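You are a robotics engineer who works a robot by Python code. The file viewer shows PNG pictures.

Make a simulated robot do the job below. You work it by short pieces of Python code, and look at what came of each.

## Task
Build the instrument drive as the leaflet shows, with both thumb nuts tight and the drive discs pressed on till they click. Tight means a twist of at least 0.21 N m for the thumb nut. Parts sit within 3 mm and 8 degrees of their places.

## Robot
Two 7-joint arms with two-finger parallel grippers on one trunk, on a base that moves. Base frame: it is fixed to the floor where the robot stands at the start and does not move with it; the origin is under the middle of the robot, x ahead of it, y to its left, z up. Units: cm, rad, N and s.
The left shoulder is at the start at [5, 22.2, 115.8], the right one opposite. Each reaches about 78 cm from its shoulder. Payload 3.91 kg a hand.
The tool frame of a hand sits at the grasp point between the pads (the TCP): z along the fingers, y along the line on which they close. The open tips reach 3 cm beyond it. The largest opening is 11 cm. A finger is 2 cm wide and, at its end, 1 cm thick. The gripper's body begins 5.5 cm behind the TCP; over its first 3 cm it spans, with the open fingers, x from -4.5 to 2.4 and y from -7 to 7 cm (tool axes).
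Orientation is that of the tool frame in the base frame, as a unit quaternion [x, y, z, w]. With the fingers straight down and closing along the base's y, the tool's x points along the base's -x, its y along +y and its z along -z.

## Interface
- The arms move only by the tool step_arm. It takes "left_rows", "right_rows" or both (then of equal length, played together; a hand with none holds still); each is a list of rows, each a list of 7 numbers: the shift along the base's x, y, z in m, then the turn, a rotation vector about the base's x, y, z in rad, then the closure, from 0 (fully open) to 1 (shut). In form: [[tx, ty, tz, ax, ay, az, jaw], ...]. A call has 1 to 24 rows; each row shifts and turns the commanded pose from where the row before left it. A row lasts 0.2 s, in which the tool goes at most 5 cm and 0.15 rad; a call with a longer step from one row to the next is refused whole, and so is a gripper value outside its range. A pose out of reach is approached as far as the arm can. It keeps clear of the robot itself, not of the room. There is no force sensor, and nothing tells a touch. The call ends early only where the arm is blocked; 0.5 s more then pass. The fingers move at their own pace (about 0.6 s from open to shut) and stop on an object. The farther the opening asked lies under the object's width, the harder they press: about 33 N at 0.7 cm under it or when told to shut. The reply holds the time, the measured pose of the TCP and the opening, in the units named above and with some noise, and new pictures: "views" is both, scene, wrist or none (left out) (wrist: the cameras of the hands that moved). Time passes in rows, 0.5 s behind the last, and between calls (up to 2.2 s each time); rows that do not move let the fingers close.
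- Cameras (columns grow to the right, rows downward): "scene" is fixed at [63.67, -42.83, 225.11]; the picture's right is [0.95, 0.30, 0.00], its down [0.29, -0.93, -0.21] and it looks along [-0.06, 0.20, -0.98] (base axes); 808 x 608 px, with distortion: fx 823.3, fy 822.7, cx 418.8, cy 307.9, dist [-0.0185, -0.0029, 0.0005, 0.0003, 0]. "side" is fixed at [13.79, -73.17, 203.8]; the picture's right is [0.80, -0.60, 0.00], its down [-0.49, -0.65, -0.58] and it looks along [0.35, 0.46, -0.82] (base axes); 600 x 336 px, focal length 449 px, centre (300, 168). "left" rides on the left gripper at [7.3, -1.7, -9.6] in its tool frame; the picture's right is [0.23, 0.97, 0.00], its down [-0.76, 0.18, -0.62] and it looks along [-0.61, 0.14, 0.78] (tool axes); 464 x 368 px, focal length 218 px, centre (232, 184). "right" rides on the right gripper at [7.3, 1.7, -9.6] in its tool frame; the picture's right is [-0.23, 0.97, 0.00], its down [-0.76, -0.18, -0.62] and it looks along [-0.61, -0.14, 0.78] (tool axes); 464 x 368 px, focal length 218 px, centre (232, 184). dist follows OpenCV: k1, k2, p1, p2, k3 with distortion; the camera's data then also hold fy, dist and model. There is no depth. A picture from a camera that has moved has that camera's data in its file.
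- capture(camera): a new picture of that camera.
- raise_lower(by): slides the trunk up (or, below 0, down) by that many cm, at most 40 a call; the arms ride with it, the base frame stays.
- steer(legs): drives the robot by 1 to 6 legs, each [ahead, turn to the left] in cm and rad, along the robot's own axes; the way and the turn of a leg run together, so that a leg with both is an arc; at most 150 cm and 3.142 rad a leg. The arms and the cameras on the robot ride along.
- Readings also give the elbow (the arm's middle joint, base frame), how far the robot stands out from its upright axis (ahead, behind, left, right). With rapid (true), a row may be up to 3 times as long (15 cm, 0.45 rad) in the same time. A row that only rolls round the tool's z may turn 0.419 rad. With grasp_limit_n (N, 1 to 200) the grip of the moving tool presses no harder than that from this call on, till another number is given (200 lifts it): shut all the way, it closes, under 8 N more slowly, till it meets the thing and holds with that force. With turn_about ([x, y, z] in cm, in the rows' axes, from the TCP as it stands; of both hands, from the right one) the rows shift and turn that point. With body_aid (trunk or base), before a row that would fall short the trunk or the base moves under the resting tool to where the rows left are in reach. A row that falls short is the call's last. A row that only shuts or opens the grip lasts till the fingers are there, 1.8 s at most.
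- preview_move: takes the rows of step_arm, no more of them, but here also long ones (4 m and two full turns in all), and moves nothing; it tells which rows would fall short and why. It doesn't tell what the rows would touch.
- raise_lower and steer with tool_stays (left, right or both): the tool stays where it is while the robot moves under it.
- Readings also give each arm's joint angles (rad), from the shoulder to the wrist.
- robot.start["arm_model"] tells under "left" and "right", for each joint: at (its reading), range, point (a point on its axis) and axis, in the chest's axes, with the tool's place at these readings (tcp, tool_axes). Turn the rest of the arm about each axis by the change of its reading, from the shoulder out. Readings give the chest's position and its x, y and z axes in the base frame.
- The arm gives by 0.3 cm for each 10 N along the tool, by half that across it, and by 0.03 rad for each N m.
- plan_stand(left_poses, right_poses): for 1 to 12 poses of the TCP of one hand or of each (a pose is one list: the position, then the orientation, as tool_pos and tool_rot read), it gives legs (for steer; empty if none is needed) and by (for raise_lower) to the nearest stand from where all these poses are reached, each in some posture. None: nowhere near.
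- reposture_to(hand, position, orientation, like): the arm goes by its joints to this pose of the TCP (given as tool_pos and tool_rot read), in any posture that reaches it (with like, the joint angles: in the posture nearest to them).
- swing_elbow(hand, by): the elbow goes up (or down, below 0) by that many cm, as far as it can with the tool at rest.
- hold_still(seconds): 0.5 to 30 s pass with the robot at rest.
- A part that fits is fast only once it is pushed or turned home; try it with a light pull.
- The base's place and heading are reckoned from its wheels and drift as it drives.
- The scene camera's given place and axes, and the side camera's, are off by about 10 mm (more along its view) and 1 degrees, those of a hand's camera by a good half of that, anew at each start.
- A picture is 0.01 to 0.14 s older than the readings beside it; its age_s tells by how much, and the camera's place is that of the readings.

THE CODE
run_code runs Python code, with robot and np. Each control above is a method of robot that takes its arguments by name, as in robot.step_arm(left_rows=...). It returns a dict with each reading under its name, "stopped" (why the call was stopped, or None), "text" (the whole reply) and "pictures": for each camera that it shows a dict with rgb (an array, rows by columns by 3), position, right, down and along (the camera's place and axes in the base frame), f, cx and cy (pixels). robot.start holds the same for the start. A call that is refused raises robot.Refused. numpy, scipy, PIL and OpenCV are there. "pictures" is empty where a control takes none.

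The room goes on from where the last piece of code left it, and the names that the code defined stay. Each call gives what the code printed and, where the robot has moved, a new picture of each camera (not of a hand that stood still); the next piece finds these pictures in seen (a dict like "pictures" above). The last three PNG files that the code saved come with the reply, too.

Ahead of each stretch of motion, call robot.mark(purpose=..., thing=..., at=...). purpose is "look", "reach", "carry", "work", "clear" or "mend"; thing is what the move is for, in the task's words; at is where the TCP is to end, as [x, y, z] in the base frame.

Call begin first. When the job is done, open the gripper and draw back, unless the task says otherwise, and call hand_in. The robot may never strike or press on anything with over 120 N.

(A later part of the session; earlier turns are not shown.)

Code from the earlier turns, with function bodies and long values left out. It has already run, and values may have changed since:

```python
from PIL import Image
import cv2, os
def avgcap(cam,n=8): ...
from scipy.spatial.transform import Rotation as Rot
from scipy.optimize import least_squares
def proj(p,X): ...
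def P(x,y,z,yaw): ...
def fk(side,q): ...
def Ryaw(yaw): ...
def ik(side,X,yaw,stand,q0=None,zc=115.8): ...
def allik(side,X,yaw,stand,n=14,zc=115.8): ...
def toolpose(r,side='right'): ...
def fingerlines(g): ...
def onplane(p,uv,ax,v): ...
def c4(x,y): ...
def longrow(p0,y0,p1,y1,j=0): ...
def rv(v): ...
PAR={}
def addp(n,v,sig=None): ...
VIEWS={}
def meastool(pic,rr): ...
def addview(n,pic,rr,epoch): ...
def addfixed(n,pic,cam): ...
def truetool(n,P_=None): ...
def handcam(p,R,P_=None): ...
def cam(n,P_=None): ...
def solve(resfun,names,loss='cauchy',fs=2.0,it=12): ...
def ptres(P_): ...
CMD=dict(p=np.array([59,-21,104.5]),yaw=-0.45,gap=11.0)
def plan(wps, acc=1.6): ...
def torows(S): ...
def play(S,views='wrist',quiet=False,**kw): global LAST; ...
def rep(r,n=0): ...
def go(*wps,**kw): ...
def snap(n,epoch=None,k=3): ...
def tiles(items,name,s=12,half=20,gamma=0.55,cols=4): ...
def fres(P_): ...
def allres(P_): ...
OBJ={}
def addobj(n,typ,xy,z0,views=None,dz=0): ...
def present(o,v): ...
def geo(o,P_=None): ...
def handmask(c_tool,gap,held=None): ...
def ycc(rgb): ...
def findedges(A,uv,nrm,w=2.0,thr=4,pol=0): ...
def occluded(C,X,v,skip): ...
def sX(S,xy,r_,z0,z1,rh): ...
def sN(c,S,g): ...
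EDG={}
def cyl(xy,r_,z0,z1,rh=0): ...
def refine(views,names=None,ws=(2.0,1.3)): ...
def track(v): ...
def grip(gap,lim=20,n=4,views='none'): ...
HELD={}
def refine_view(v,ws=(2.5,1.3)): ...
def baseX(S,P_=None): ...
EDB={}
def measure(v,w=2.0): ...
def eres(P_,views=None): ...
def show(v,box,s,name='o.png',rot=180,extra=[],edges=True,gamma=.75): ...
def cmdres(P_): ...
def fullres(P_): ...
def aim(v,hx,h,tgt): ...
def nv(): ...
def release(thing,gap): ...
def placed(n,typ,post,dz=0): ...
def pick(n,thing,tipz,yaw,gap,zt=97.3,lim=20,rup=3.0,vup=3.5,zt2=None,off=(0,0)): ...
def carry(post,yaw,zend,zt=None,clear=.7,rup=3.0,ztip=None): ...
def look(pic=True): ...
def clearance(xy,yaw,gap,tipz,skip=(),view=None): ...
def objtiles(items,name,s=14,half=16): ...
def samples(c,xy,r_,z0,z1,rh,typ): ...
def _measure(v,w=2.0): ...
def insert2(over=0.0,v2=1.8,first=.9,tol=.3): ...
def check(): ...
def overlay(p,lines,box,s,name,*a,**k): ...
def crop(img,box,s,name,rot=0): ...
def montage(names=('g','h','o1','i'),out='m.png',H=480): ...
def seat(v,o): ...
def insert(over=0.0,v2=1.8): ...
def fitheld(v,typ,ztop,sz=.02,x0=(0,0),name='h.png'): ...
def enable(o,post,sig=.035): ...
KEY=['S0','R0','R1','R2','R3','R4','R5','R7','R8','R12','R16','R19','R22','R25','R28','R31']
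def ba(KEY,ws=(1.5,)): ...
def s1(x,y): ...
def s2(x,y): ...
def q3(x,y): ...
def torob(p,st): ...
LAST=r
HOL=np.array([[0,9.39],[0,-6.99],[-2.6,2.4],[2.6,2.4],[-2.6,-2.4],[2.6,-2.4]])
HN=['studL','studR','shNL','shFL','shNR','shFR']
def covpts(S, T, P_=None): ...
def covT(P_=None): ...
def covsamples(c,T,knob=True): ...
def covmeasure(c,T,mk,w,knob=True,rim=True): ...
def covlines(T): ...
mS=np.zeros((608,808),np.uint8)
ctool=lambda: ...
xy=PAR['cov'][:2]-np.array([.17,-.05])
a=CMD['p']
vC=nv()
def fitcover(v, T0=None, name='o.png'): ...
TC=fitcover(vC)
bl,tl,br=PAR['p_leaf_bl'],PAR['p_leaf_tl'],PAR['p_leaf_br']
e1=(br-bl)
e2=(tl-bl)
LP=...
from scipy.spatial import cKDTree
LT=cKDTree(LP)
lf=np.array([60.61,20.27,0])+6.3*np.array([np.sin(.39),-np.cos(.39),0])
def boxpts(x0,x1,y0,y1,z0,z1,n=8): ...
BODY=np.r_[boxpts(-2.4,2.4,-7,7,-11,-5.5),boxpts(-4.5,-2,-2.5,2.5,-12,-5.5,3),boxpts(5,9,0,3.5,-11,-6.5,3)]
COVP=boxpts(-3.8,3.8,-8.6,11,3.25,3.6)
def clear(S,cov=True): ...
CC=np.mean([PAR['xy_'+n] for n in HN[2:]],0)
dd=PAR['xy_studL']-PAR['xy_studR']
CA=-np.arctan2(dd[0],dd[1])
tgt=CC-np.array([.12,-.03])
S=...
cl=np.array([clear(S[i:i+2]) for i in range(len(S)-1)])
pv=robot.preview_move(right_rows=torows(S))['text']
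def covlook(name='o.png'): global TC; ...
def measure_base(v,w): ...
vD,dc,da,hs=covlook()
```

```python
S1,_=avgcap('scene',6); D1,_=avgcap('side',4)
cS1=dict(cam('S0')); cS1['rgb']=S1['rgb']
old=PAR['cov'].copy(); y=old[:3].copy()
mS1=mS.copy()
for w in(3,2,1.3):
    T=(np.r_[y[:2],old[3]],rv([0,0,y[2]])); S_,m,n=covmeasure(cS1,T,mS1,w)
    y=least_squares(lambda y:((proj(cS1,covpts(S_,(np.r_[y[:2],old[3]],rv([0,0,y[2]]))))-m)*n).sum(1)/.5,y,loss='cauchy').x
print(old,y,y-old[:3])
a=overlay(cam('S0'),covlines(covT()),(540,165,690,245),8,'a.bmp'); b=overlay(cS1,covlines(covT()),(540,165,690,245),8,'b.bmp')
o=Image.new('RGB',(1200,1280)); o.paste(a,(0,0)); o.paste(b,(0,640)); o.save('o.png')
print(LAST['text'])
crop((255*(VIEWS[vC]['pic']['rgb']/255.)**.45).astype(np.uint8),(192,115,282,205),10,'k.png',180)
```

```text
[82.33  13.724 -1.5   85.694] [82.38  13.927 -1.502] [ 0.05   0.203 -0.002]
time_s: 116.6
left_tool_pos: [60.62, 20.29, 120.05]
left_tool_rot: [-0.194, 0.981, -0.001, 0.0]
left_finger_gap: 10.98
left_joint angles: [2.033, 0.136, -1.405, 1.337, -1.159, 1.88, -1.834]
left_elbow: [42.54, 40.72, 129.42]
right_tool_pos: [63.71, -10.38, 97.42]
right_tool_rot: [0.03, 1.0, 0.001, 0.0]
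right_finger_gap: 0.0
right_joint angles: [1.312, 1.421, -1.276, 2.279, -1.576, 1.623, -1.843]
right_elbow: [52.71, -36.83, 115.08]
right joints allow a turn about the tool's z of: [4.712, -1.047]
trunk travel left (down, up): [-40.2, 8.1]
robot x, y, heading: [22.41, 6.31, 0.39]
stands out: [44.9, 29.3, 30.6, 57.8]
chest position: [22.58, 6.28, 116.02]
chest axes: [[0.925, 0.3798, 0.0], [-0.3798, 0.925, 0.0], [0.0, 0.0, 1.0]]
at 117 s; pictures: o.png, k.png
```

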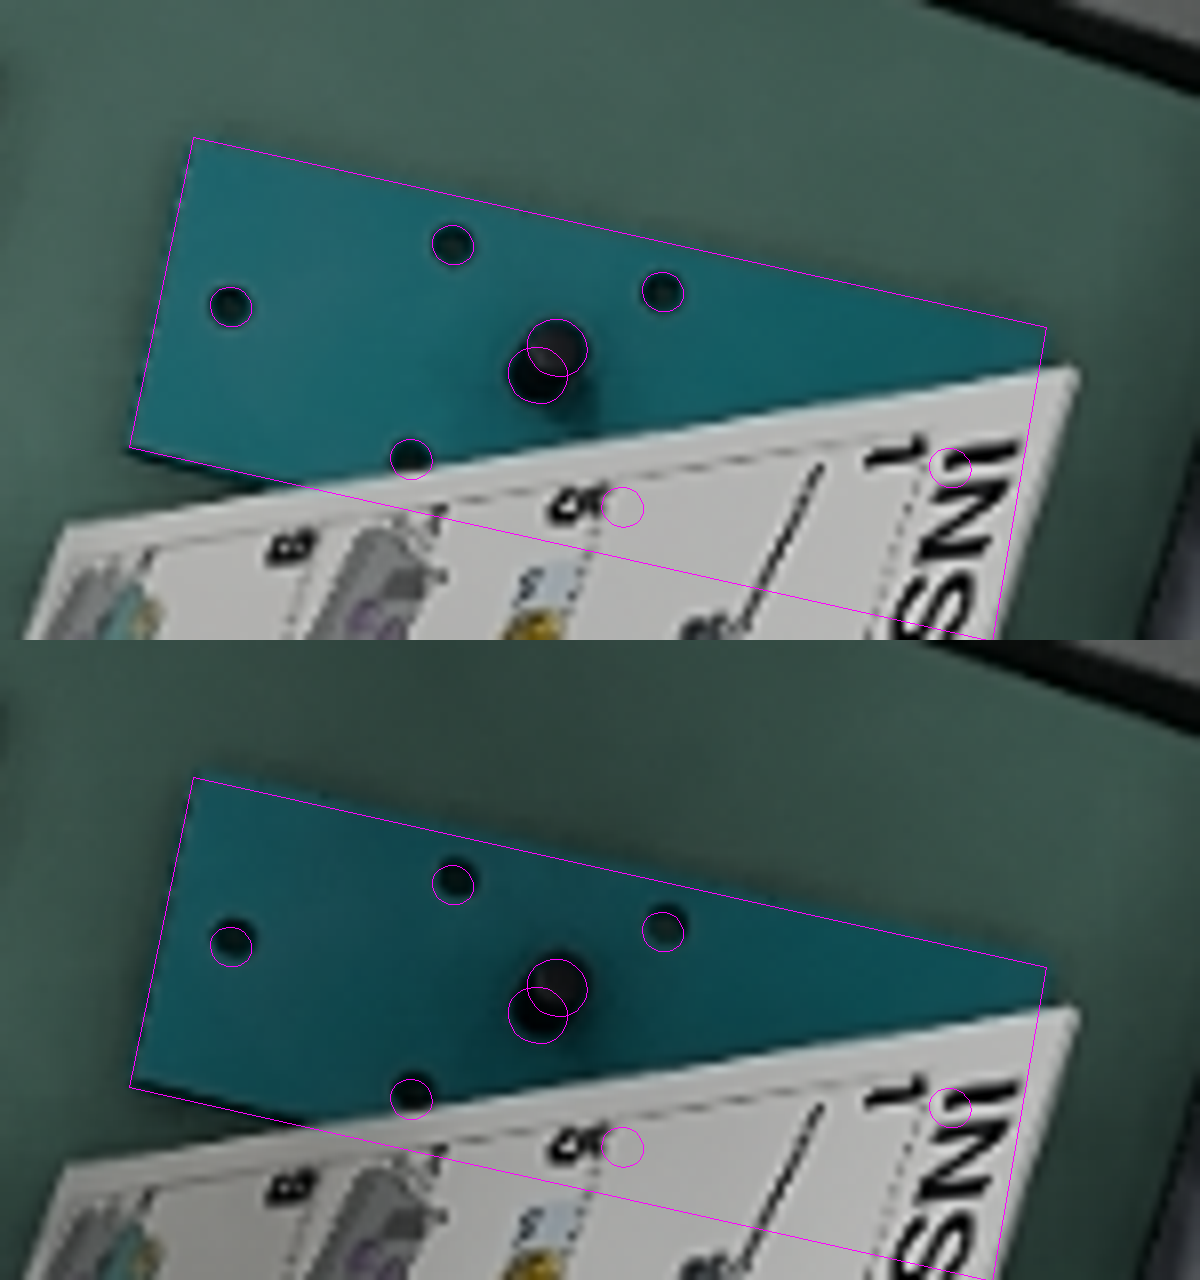

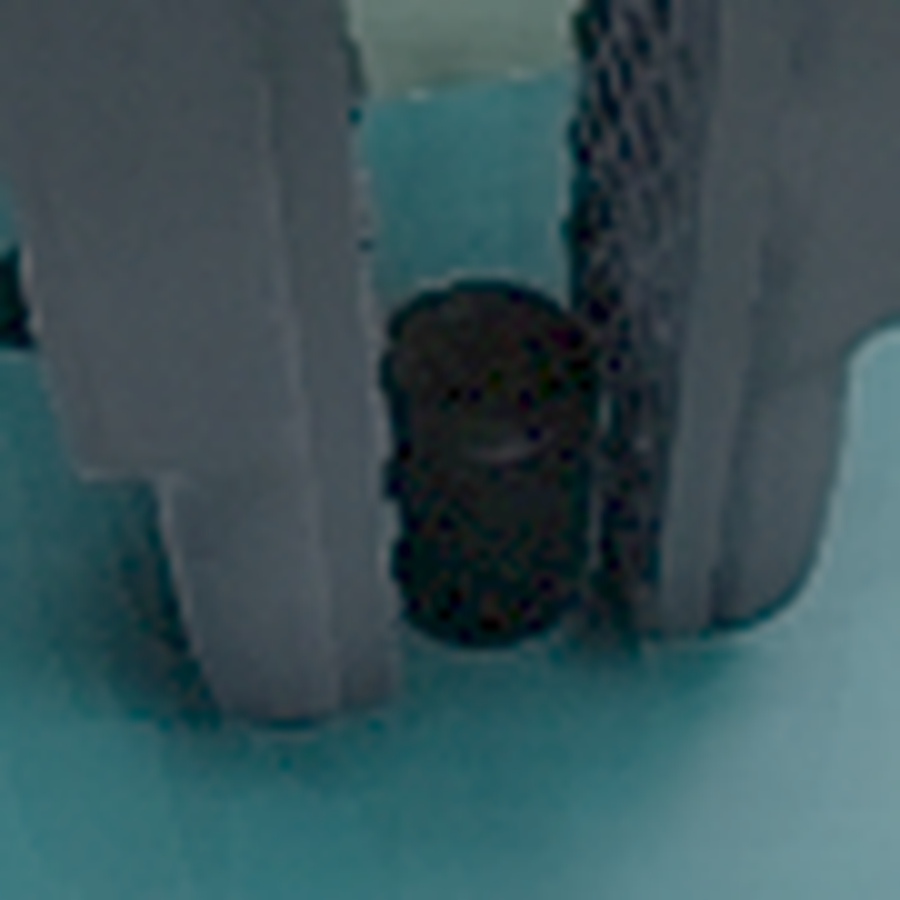

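```python
VIEWS[vD].pop('mask2'); PAR['cov'][:3]=y
refine_view(vD,ws=(2,1.3))
KEY=KEY+['R34','R37','R40','R42',vD]
sd=ba(KEY,ws=(1.5,1.3))
for n in PAR:
    if n in('he','zmat','zbase','base','ep2') or n[:5] in('xy_sh','xy_st'): print(n,PAR[n])
print(track(vD))
for o in('P_red','P_green','P_blue','P_yel','P_sp1','P_sp2','P_pur1','P_pur2'): seat(vD,o)
CC=np.mean([PAR['xy_'+n] for n in HN[2:]],0); dd=PAR['xy_studL']-PAR['xy_studR']; CA=-np.arctan2(dd[0],dd[1]); print(CC,CA)
xy=PAR['cov'][:2]-np.array([.27,0.0])
S=plan([dict(p=(70.5,5,98.5),yaw=-.9,gap=2.8,r=5,v=4.5),dict(p=(77,13.6,97),yaw=-1.45,r=3,v=4.5),dict(p=(*xy,93.5),yaw=-1.505,r=2.5,v=3.5),dict(z=88.93,v=2.0)])
print(len(S),clear(S,False)); print(robot.preview_move(right_rows=torows(S))['text'])
assert clear(S,False)[0]>2 and clear(S,False)[2]>9.5
robot.mark(purpose='mend',thing='cover plate',at=[*map(float,xy),88.93])
S=np.r_[S,S[-1:],[np.r_[S[-1,:4],0]]]
play(S,grasp_limit_n=200)
vC=nv(); snap(vC); TC=fitcover(vC,name=None)
go(dict(d=(0,.15,1.5),v=.6))
vE=nv(); snap(vE); TC2=fitcover(vE,TC)
```

```text
R45 edges 563 med 0.23 true-cmd [ 0.209 -0.126  0.016] [ 0.002 -0.005  0.003]
he [-0.745 -0.177  1.153  0.005  0.005 -0.005]
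zmat [85.902]
zbase [87.304]
xy_shNL [61.185 -7.843]
xy_shFL [66.369 -8.131]
xy_shNR [ 60.914 -12.632]
xy_shFR [ 66.107 -12.924]
xy_studL [64.177 -1.013]
xy_studR [ 63.251 -17.369]
base [63.724 -9.208 -0.057  5.459 10.442 -0.154]
ep2 [ 0.05  -0.011  0.   ]
(array([ 0.269, -0.111, -0.018]), array([ 0.001, -0.001,  0.003]))
seat P_red in R45 off [ 0.17   0.034 -0.437] n 86
seat P_green in R45 off [-0.004  0.004 -0.008] n 43
seat P_blue in R45 off [-0.009 -0.013  0.014] n 23
seat P_yel in R45 off [-0.017  0.017  0.068] n 86
seat P_sp1 in R45 off [-0.012 -0.016  0.018] n 76
seat P_sp2 in R45 off [-0.007  0.012  0.011] n 60
seat P_pur1 in R45 off [ 0.02  -0.005 -0.025] n 64
seat P_pur2 in R45 off [ 0.    -0.015  0.074] n 75
[ 63.644 -10.383] -0.05651982600501145
16 [ 2.2 99.  11.7]
every row is in reach
t 120.5 n 17 cmd [82.01 13.67 88.93] -1.505 err [ 0.23  0.07 -0.01] [-0.003 -0.     0.005] gap 1.29 q [1.342, 0.328, -1.398, 0.934, -1.806, 1.522, -0.66]
R46 cam in tool [ 7.197  1.764 -9.481]
cover in tool [0.195 0.029 3.187] [0.004 0.004 0.004] sd [0.005 0.005 0.009 0.001 0.004 0.001] n 186 holes [np.float64(0.0), np.float64(1.0), np.float64(2.0), np.float64(4.0)]
t 121.5 n 3 cmd [82.01 13.82 90.43] -1.505 err [ 0.39  0.02 -0.33] [-0.004 -0.002  0.005] gap 1.29 q [1.367, 0.333, -1.391, 0.942, -1.796, 1.55, -0.656]
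R47 cam in tool [ 7.086  1.85  -9.828]
cover in tool [0.193 0.028 3.189] [0.003 0.006 0.004] sd [0.005 0.005 0.009 0.001 0.004 0.001] n 186 holes [np.float64(0.0), np.float64(1.0), np.float64(2.0), np.float64(4.0)]
at 122 s; pictures: scene, right, side, o.png
```

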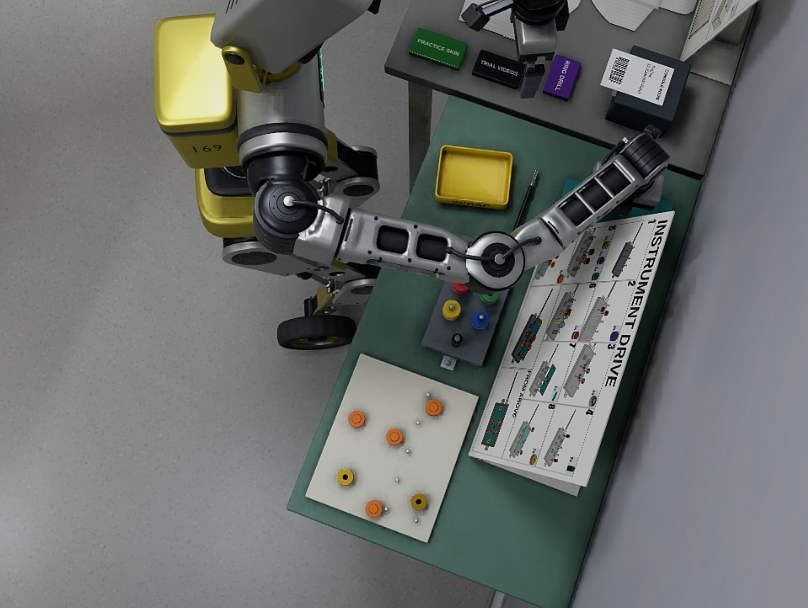

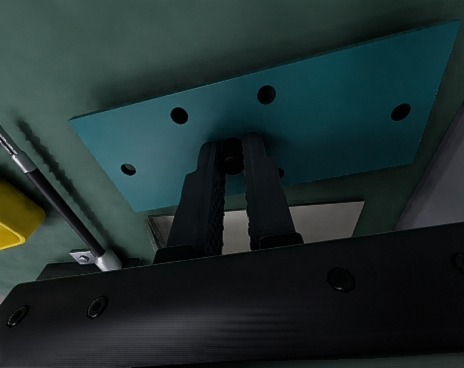

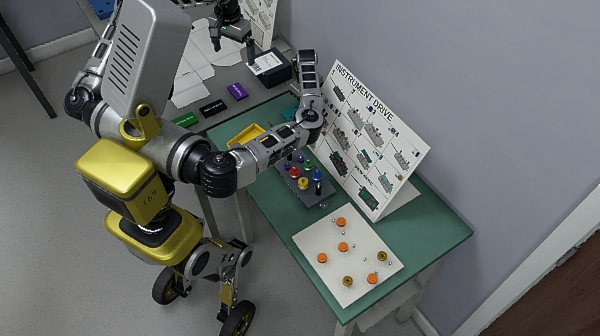

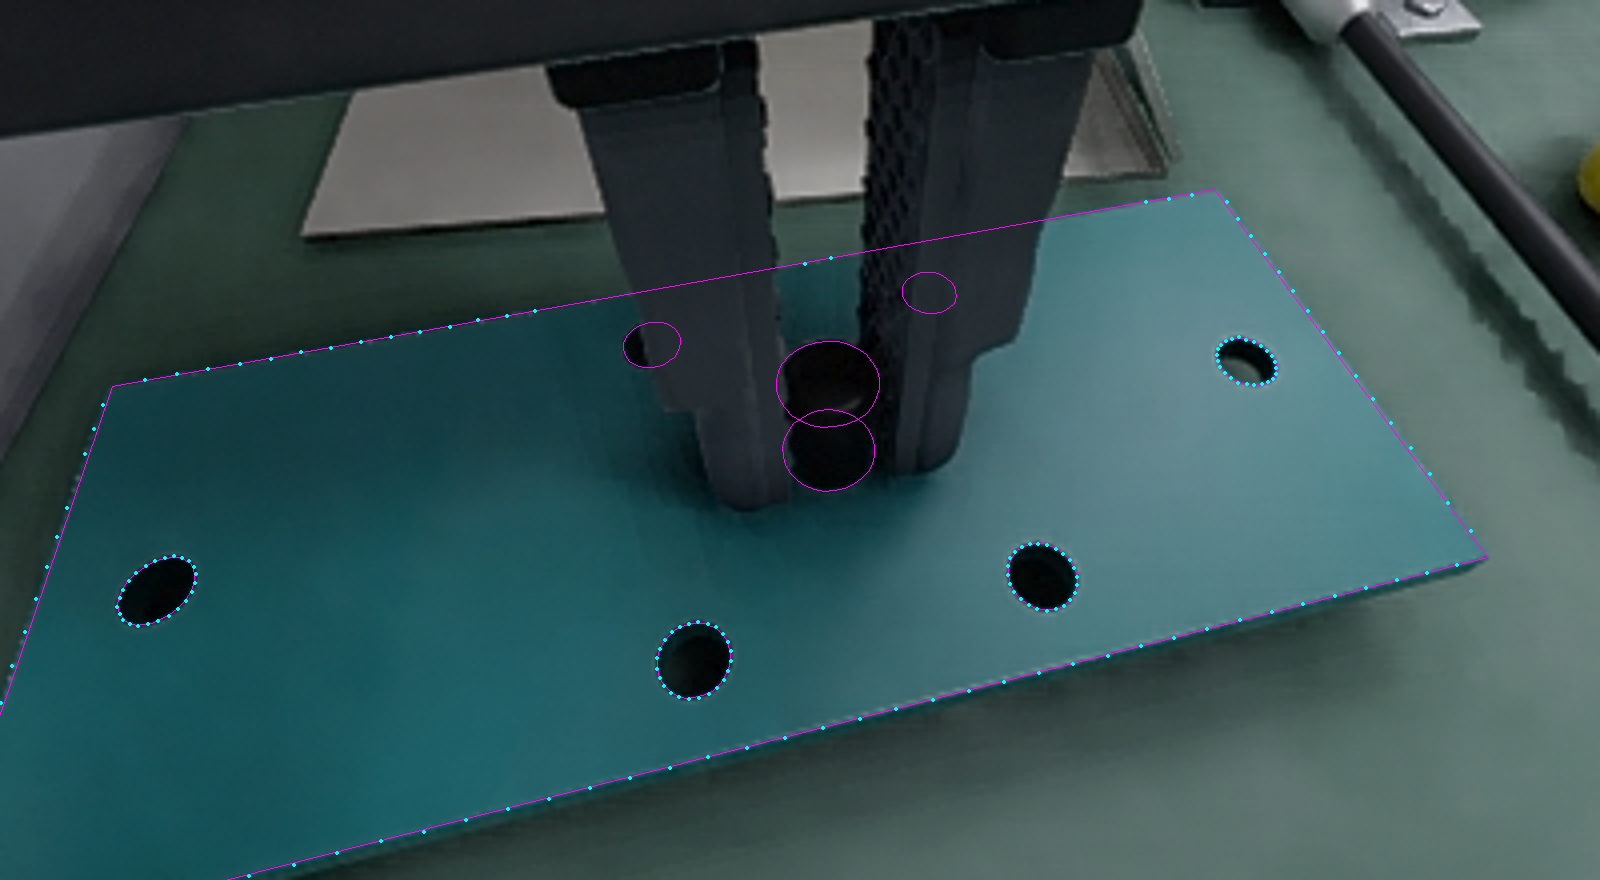

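```python
addp('covd',[0.466,3.771,10.964,8.576,0.667,1.822,0,0],1e-3)
TC=fitcover(vE,TC2,name=None)
yawT=CA-.003+Rot.from_matrix(TC[1]@Ryaw(0)).as_rotvec()[2]
tgt=CC-np.array([.25,-.11])-(Ryaw(yawT)@np.r_[TC[0][:2],0])[:2]; print(tgt,yawT)
S=plan([dict(d=(0,.6,2.2),r=1.5,v=2.0),dict(p=(74.3,14.2,99.3),yaw=-1.25,r=3.5,v=3.2),dict(p=(70.3,6,99.4),yaw=-.65,r=5,v=3.5),dict(p=(*tgt,98.8),yaw=yawT,r=1.2,v=3.6),dict(z=97.35,v=1.4)],acc=1.2)
print(len(S),clear(S)); assert clear(S)[1]>1.8
robot.mark(purpose='carry',thing='cover plate',at=[*map(float,tgt),94.4])
play(S)
assert LAST['right_finger_gap']>1.1
vD2,dc,da,hs=covlook()
```

```text
cover in tool [0.189 0.026 3.202] [0.003 0.003 0.003] sd [0.005 0.005 0.009 0.001 0.004 0.001] n 187 holes [np.float64(0.0), np.float64(1.0), np.float64(2.0), np.float64(4.0)]
[ 63.581 -10.309] -0.056103391272310156
18 [ 2.4  2.1 10.3]
t 125.4 n 17 cmd [ 63.581 -10.309  97.35 ] -0.056 err [ 0.199 -0.111 -0.06 ] [ 0.004 -0.004 -0.002] gap 1.29 q [1.297, 1.421, -1.264, 2.278, -1.581, 1.62, -1.845]
R48 cam in tool [ 7.122  1.547 -9.571]
cover in tool [0.187 0.027 3.204] [0.004 0.004 0.003] sd [0.005 0.005 0.009 0.001 0.004 0.001] n 184 holes [np.float64(0.0), np.float64(1.0), np.float64(2.0), np.float64(4.0)]
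R48 edges 160 med 0.13 true-cmd [ 0.279 -0.151 -0.026] [ 0.003 -0.003 -0.002]
hole bottoms z [93.819 93.821 93.824 93.816 93.824 93.817] 
miss [[-0.082 -0.006 -0.051 -0.057 -0.029 -0.026]
 [ 0.027  0.02   0.015  0.045  0.017  0.043]]
shift [-0.041  0.03 ] turn 0.0046
at 125 s; pictures: scene, right, side, o.png
```

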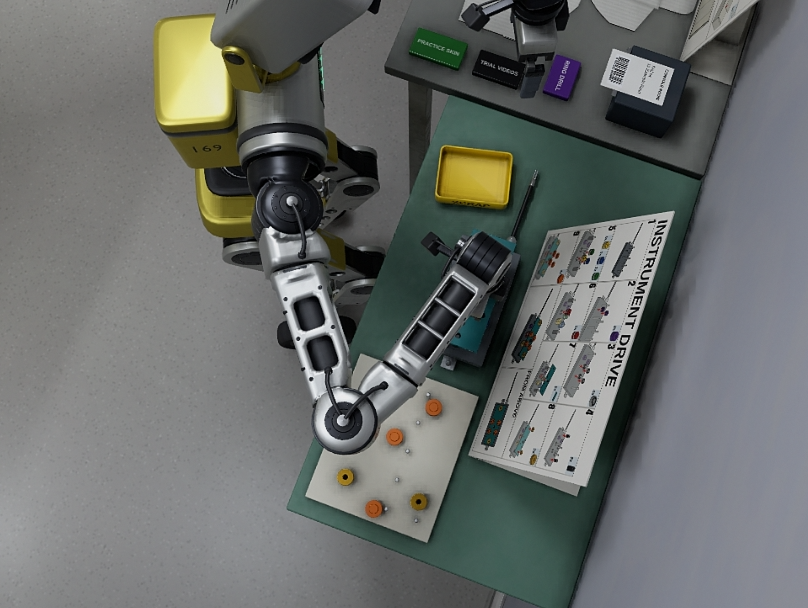

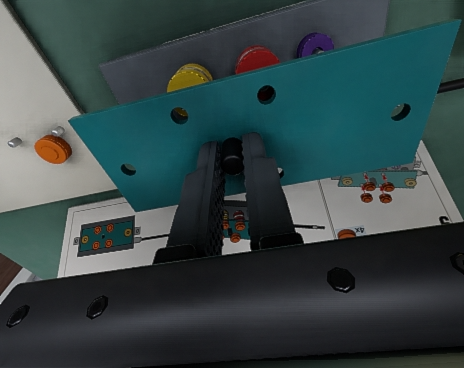

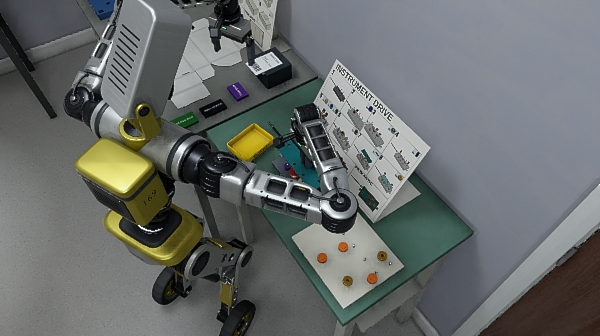

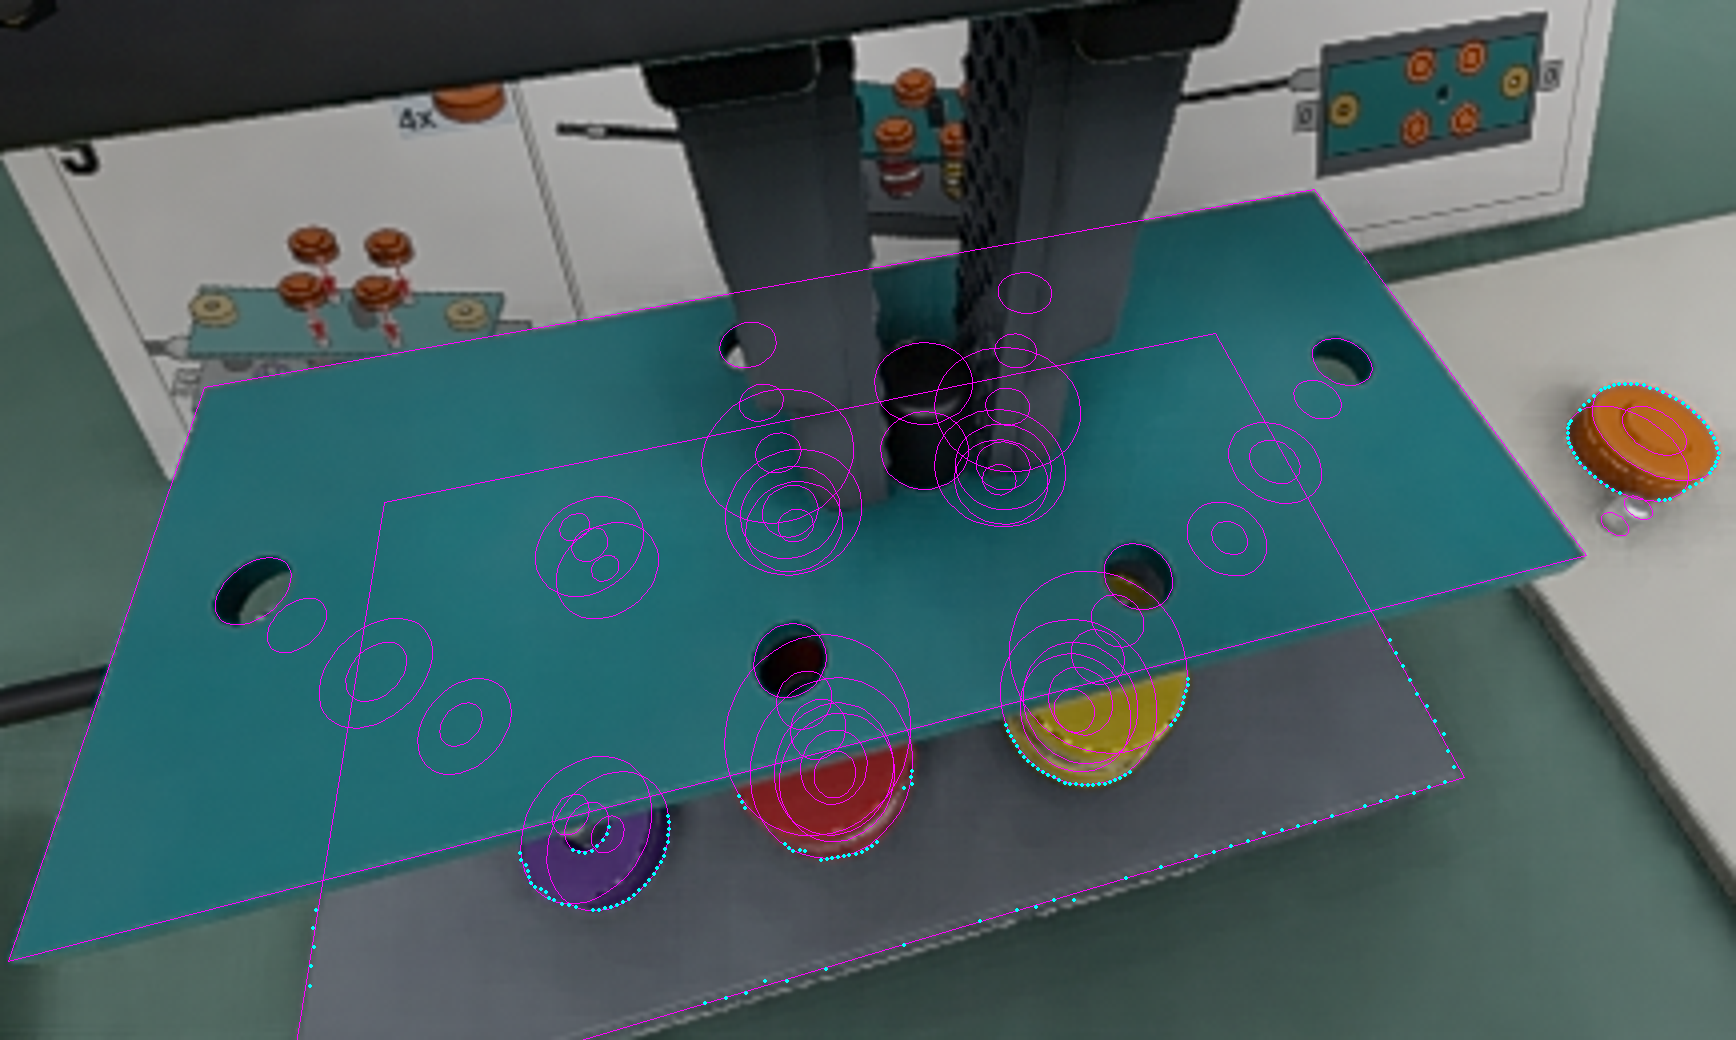

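```python
p0=CMD['p'].copy()
go(dict(p=p0+[*(dc*.85),-.35],yaw=CMD['yaw']+da*.9,v=.4),dict(z=p0[2]-1.65,v=.5))
v1,dc1,da1,hs1=covlook('a.bmp')
assert abs(TC[0][2]-3.2)<.08 and track(v1)[0][2]<.15
go(dict(z=94.42,v=.7))
v2,dc2,da2,hs2=covlook()
```

```text
t 126.6 n 4 cmd [ 63.547 -10.284  95.7  ] -0.052 err [ 0.323  0.064 -0.1  ] [-0.    -0.002  0.004] gap 1.29 q [1.258, 1.415, -1.288, 2.271, -1.625, 1.58, -1.855]
R49 cam in tool [ 7.272  1.532 -9.744]
cover in tool [0.184 0.022 3.222] [0.003 0.004 0.005] sd [0.007 0.006 0.011 0.002 0.005 0.001] n 167 holes [np.float64(0.0), np.float64(1.0), np.float64(2.0), np.float64(4.0)]
R49 edges 152 med 0.16 true-cmd [ 0.364 -0.111 -0.058] [ 0.001 -0.     0.003]
hole bottoms z [92.098 92.137 92.126 92.104 92.137 92.115] 
miss [[-0.053 -0.102 -0.074 -0.083 -0.088 -0.088]
 [-0.027 -0.027 -0.017 -0.026 -0.013 -0.026]]
shift [-0.083 -0.021] turn -0.0029
t 127.4 n 2 cmd [ 63.547 -10.284  94.42 ] -0.052 err [ 0.333 -0.056  0.23 ] [ 0.002 -0.004  0.004] gap 1.29 q [1.234, 1.415, -1.304, 2.271, -1.656, 1.55, -1.855]
R50 cam in tool [ 7.212  1.724 -9.605]
cover in tool [0.196 0.032 3.216] [ 0.003 -0.     0.008] sd [0.006 0.007 0.01  0.001 0.005 0.001] n 173 holes [np.float64(0.0), np.float64(1.0), np.float64(2.0), np.float64(4.0)]
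R50 edges 154 med 0.14 true-cmd [ 0.354 -0.12   0.228] [ 0.002 -0.003  0.004]
hole bottoms z [91.121 91.139 91.122 91.136 91.127 91.141] 
miss [[-0.065 -0.074 -0.069 -0.077 -0.072 -0.071]
 [-0.031 -0.033 -0.028 -0.025 -0.025 -0.025]]
shift [-0.072 -0.026] turn -0.0005
at 127 s; pictures: scene, right, side, o.png
```

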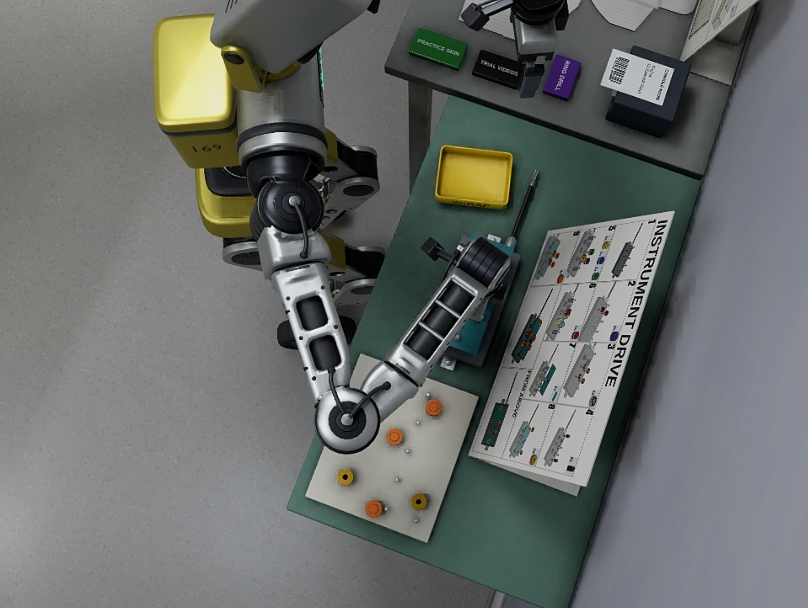

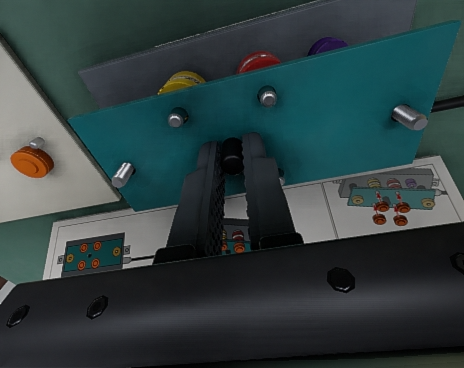

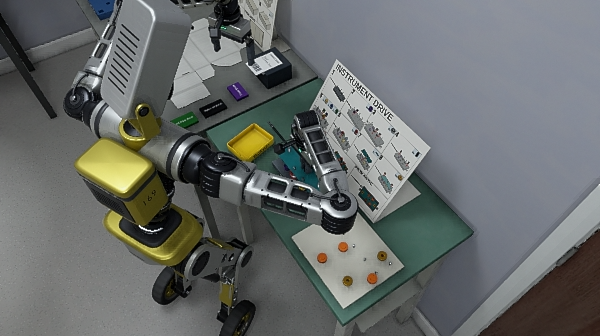

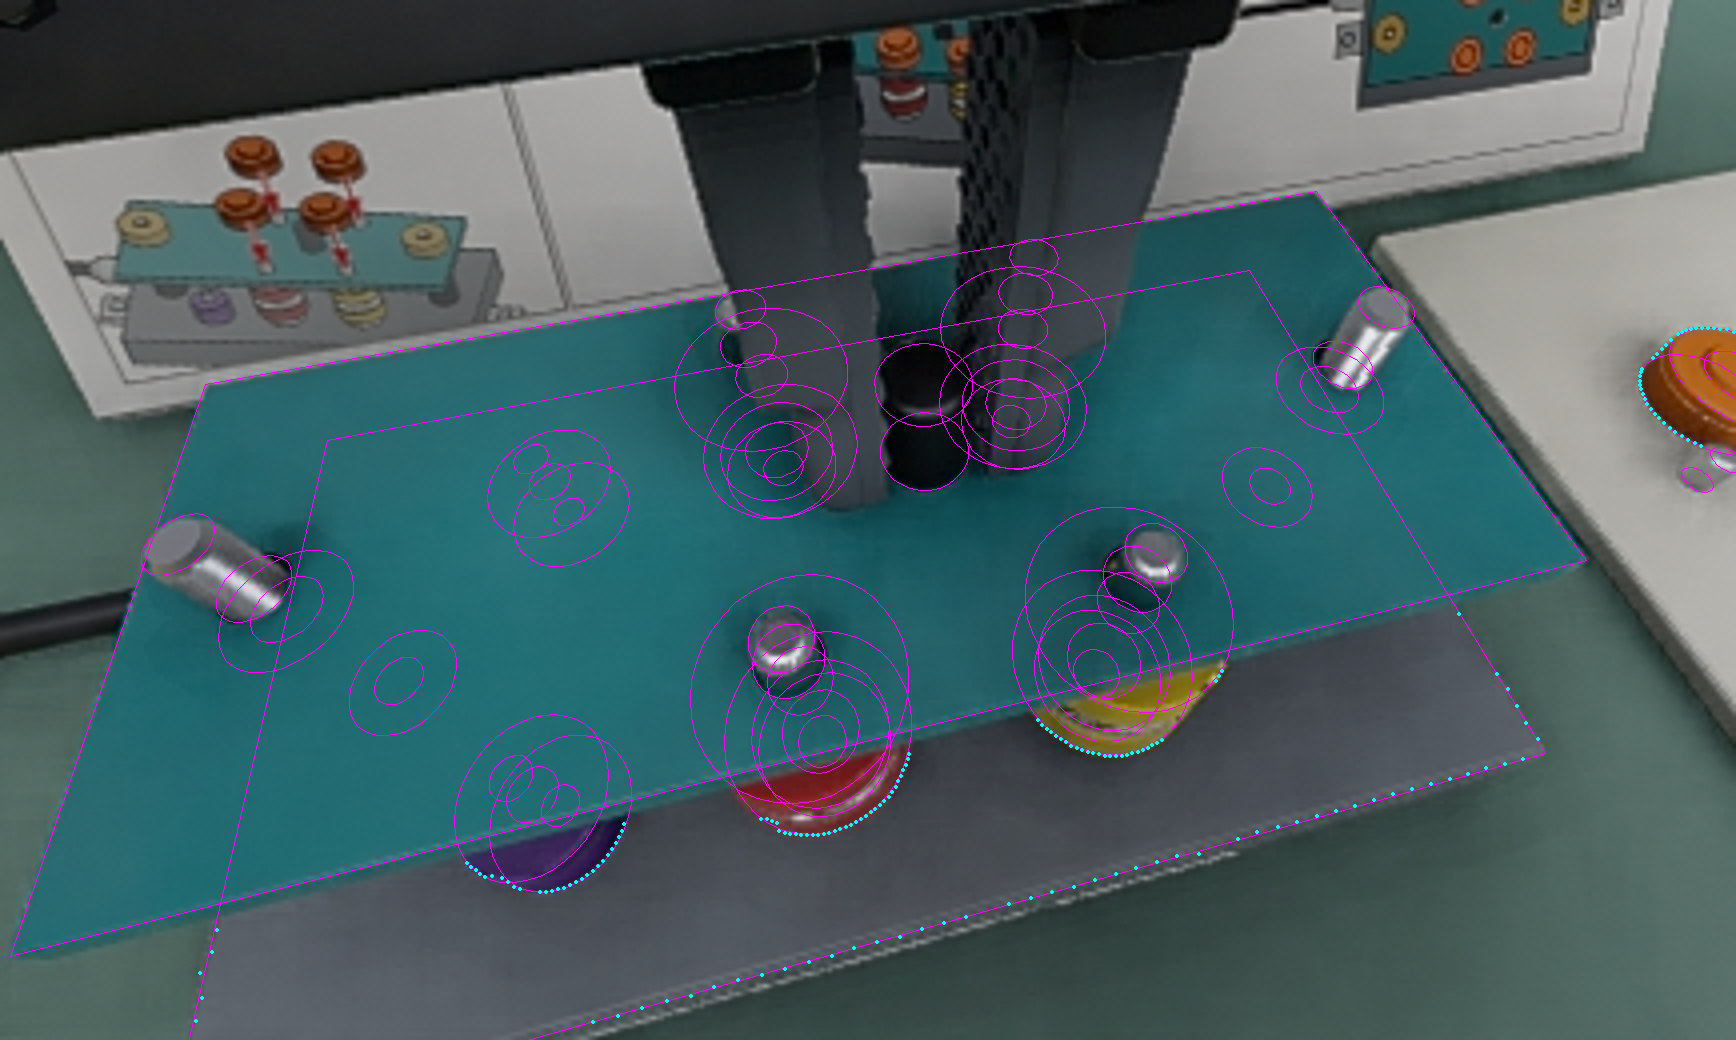

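```python
p,R=truetool(v2); T=(p+R@TC[0],R@TC[1])
addp('cov',[T[0][0],T[0][1],np.arctan2(T[1][1,0],T[1][0,0]),T[0][2]],[.06,.06,.005,.1]); print(PAR['cov'])
COVIDX=len(VIEWS)
addp('zcov',PAR['cov'][3]); addp('d_stud2',[.394,93.02-PAR['cov'][3],0],[.01,.1,.01]); addp('d_sh2',[.388,92.45-PAR['cov'][3],0],[.01,.1,.01]); addp('d_knob',[.68,1.82,0],[.01,.05,.01])
for n in HN: addobj('T_'+n,'stud2' if 'stud' in n else 'sh2',PAR['xy_'+n],'zcov',views=COVIDX); addp('xy_T_'+n,PAR['xy_'+n],.01)
addobj('knob','knob',PAR['cov'][:2],'zcov',views=COVIDX); OBJ['knob']['nofit']=True
_occluded=occluded
def occluded(C,X,v,skip):
    on=list(VIEWS).index(v)>=COVIDX
    if on and skip and skip.startswith('T_'):
        keep={o:OBJ[o]['gone'] for o in HN}
        for o in HN: OBJ[o]['gone']=0
        occ=_occluded(C,X,v,skip)
        for o in HN: OBJ[o]['gone']=keep[o]
    else: occ=_occluded(C,X,v,skip)
    if on:
        o,Rc=covT()
        for z in(o[2],o[2]-.5):
            k=X[:,2]<z-.02; Y=(X+(C-X)*((z-X[:,2])/(C[2]-X[:,2]))[:,None]-o)@Rc
            occ|=k&(np.abs(Y[:,0])<3.95)&(Y[:,1]>-8.75)&(Y[:,1]<11.15)
    return occ
__samples=samples
def samples(c,xy,r_,z0,z1,rh,typ):
    if typ not in('stud2','sh2'): return __samples(c,xy,r_,z0,z1,rh,typ)
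    d=np.array(c['position'])[:2]-xy; D=np.linalg.norm(d)
    if D<2.5: return np.zeros((0,4))
    ph=np.arctan2(d[1],d[0]); al=np.arccos(r_/D); top=1-.25/(z1-z0); bot=.35/(z1-z0)
    n=max(2,int(np.linalg.norm(np.diff(proj(c,[[*xy,z0],[*xy,z1]]),axis=0))*(top-bot)/1.0))
    return np.array([(ph+s*al,l,0,s) for l in np.linspace(bot,top,n) for s in(1,-1)])
EDC={}
__measure=measure
def measure(v,w=2.0):
    __measure(v,w); EDC[v]=None
    if list(VIEWS).index(v)>=COVIDX:
        V=VIEWS[v]; c=cam(v); mk=handmask(ctool(),V['gap'],V.get('held')); S,m,n=covmeasure(c,covT(),mk,w,knob=False); k=S[:,0]==1
        if k.sum()>3:
            S,m,n=S[k],m[k],n[k]; k=~_occluded(np.array(c['position']),covpts(S,covT()),v,None); EDC[v]=(S[k],m[k],n[k])
__eres=eres
def eres(P_,views=None):
    out=[]
    for v in (views or EDG):
        if EDG.get(v) or EDB.get(v) is not None: out.append(__eres(P_,[v]))
        if EDC.get(v) is not None: S,m,n=EDC[v]; out.append(((proj(cam(v,P_),covpts(S,covT(P_),P_))-m)*n).sum(1)/.5*.5)
    return np.concatenate(out) if out else np.zeros(1)
def refine_view(v,ws=(3,2,1.3)):
    for w in ws:
        measure(v,w); solve(lambda P_:eres(P_,[v]),['v_'+v],fs=1.0,it=6)
    e=eres(PAR,[v]); print(v,'edges',len(e),'med',round(np.median(np.abs(e))*.5,2),'true-cmd',*track(v))
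for n in('nut1','nut2'): print(n,PAR['xy_'+n],[(y,*clearance(PAR['xy_'+n],y,3.9,86.3,[n])) for y in (-1.3,-1.1,-.9,-.7,-.5,-.3)].__repr__().replace('np.float64',''))
objtiles([('R18','nut2'),('R21','nut1'),('R2','nut1'),('R3','nut2')],'t.png',s=10,half=24)
```

```text
[ 63.715 -10.356  -0.056  91.431]
nut1 [ 52.256 -44.237] [(-1.3, (2.96), 'd4'), (-1.1, (3.49), 'd4'), (-0.9, (4.06), 'd4'), (-0.7, (4.49), 'd4'), (-0.5, (4.78), 'd4'), (-0.3, (4.36), 'd4')]
nut2 [ 64.97  -44.493] [(-1.3, (2.07), 'g4'), (-1.1, (1.76), 'g5'), (-0.9, (1.33), 'g5'), (-0.7, (0.92), 'g5'), (-0.5, (0.46), 'g5'), (-0.3, (-0.07), 'g5')]
at 127 s; pictures: t.png
```

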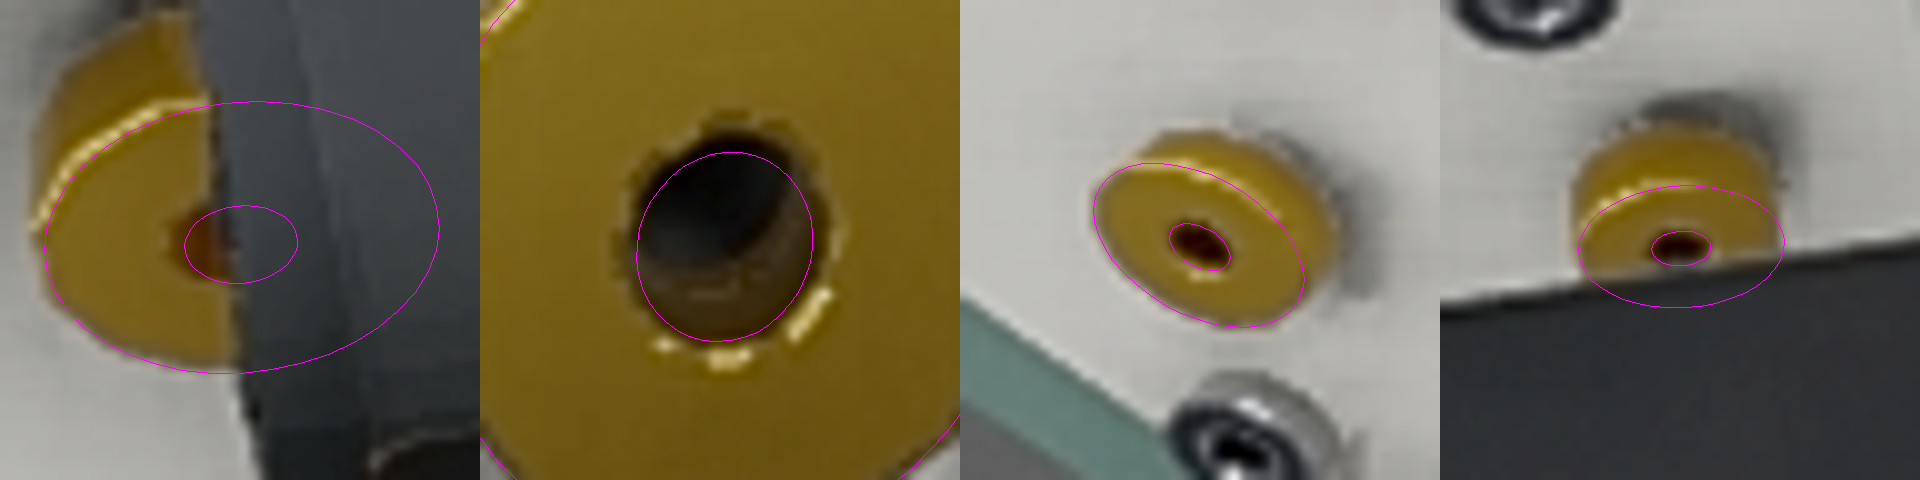

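```python
addp('znut',PAR['zmat'][0]+.45,.3); addp('d_nut',[1.35,.95,.42],[.1,.3,.1])
for n in('nut1','nut2'): OBJ[n]['z0']='znut'
VS=['S0','R2','R3','R7','R15','R18','R21','R24','R27','R30','R33']
for v in VS[1:]:
    if v not in KEY: 
        for w in(2,1.3): measure(v,w); solve(lambda P_:eres(P_,[v]),['v_'+v],fs=1.0,it=6)
for w in(2.5,1.5):
    for v in VS: measure(v,w)
    sd=solve(lambda P_:eres(P_,VS),['znut','d_nut','xy_nut1','xy_nut2','xy_d1','xy_d2','xy_d3','xy_d4','d_disc']+['v_'+v for v in VS[1:]],fs=1.0,it=6)
for n in sd:
    if n[:2]!='v_': print(n,PAR[n],sd[n])
def objtiles(items,name,s=14,half=16):
    ims=[]
    for v,o in items:
        c=cam(v); g=geo(o); u=proj(c,np.r_[g[0],g[3]-.5])[0].astype(int); x0,y0=min(max(u[0]-half,0),c['rgb'].shape[1]-2*half),max(u[1]-half,0)
        ims.append(overlay(c,cyl(*g),(x0,y0,x0+2*half,y0+2*half),s,'tmp.jpg',180,.7))
    W=2*half*s; o=Image.new('RGB',(W*4,W*int(np.ceil(len(ims)/4))))
    for i,im in enumerate(ims): o.paste(im,((i%4)*W,(i//4)*W))
    o.save(name)
objtiles([('R33','nut2'),('R21','nut1'),('R33','nut1'),('R33','d4')],'t.png',s=6,half=40)
```

```text
znut [86.337] [0.012]
d_nut [1.364 0.898 0.428] [0.004 0.015 0.005]
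xy_nut1 [ 52.242 -44.25 ] [0.008 0.008]
xy_nut2 [ 64.95  -44.516] [0.009 0.009]
xy_d1 [ 51.057 -34.615] [0.005 0.005]
xy_d2 [ 62.807 -28.974] [0.003 0.003]
xy_d3 [ 58.001 -35.585] [0.003 0.003]
xy_d4 [ 58.24  -47.749] [0.007 0.01 ]
d_disc [1.385 1.084 0.7  ] [0.001 0.005 0.2  ]
at 127 s; pictures: t.png
```

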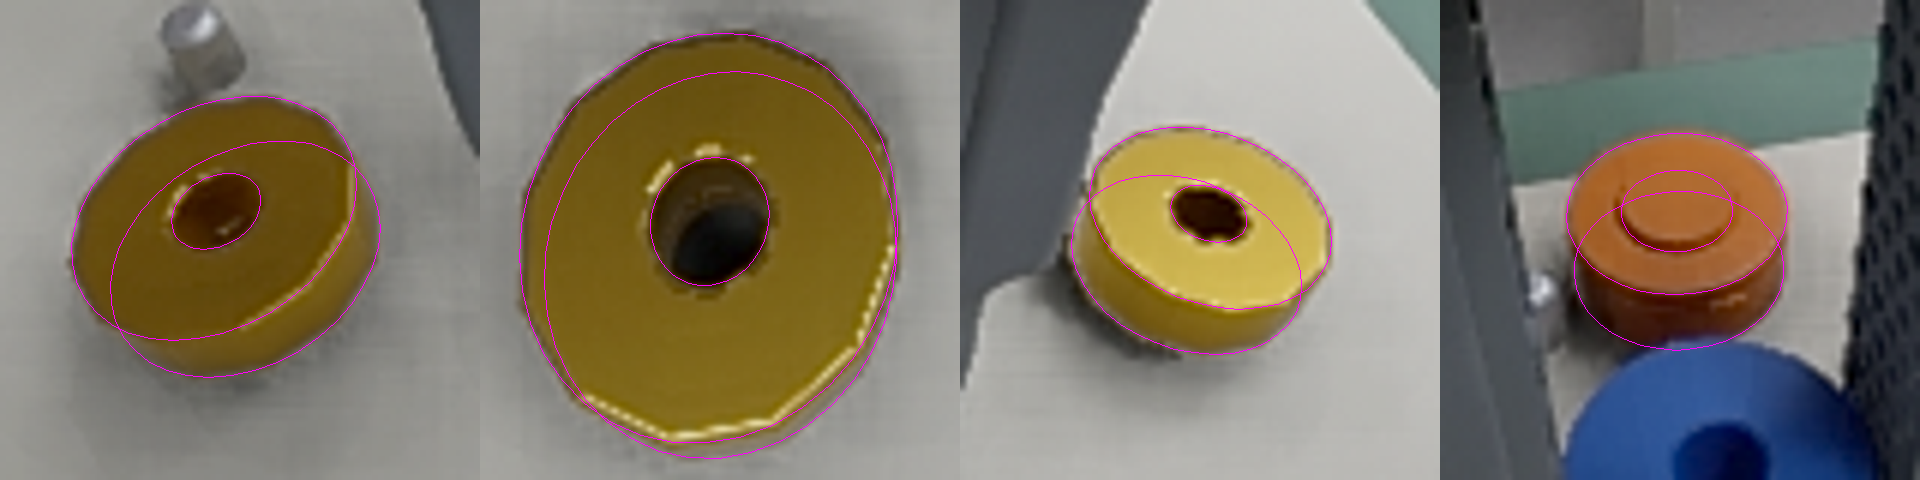

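```python
def pick(n,thing,tipz,yaw,gap,zt=97.6,lim=20,rup=2.0,vup=3.5,off=(0,0)):
    xy=PAR['xy_'+n]+off; z=tipz+3
    robot.mark(purpose='reach',thing=thing,at=[*map(float,xy),float(z)])
    S=plan([dict(z=zt,r=rup,v=vup),dict(p=(*xy,zt-1.5),yaw=yaw,gap=gap,r=3.5),dict(z=z,v=2.5)])
    S=np.r_[S,S[-1:],[np.r_[S[-1,:4],0]]]
    play(S,grasp_limit_n=lim)
    xy_,r_,z0,z1,rh=geo(n); OBJ[n]['gone']=len(VIEWS); typ=OBJ[n]['typ']; h=z1-z0
    v=nv(); snap(v); VIEWS[v]['held']=(r_,z-z1,z-z0); refine_view(v)
    ztop=truetool(v)[0][2]-z1
    HELD.clear(); HELD.update(n=n,typ=typ,thing=thing,ztop=ztop,h=h,r=r_,x=fitheld(v,typ,ztop,name='g.png'),v0=v)
CMD['p']=CMD['p']+[.25,-.1,-.02]
release('cover plate',3.0)
COL=PAR['znut'][0]-PAR['zmat'][0]
pick('nut2','thumb nut',86.28,-.9,3.9,zt=98.3,lim=25)
assert 2.5<LAST['right_finger_gap']<2.9
carry('T_studR',0.68,PAR['zcov'][0]+COL,clear=.7,zt=98.2,ztip=93.02+COL)
print(LAST['text'].split('\n')[11])
show(HELD['v'],(30,0,464,260),4,'o.png',extra=covlines(covT())); montage(('g','h'),H=600)
```

```text
t 131.8 n 15 cmd [ 64.95  -44.516  89.28 ] -0.9 err [-0.11   0.076 -0.1  ] [ 0.005 -0.003  0.002] gap 2.71 q [1.229, 1.958, -1.642, 1.581, -1.433, 1.18, -2.264]
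R51 cam in tool [ 7.     1.763 -9.742]
R51 edges 128 med 0.13 true-cmd [-0.069 -0.006 -0.097] [ 0.006 -0.003  0.002]
held nut [-0.015  0.028  1.949] prior z 1.948 bias [-0.012  0.323] med 0.13 n 41 of 47
t 135.4 n 16 cmd [ 63.257 -17.4    97.002] 0.68 err [-0.097  0.06  -0.062] [-0.001  0.002  0.005] gap 0.0 q [1.262, 1.681, -1.288, 2.285, -1.56, 1.529, -2.831]
R52 cam in tool [ 7.273  1.623 -9.495]
R52 edges 270 med 0.17 true-cmd [-0.046  0.054 -0.068] [0.001 0.004 0.004]
held nut [0.056 0.024 1.948] prior z 1.948 bias [-0.284 -0.249] med 0.14 n 3 of 47
part bottom [ 63.143 -17.359  94.088] correction [ 0.108 -0.01 ]
right joints allow a turn about the tool's z of: [5.76, -0.175]
at 135 s; pictures: scene, right, side, o.png, m.png
```

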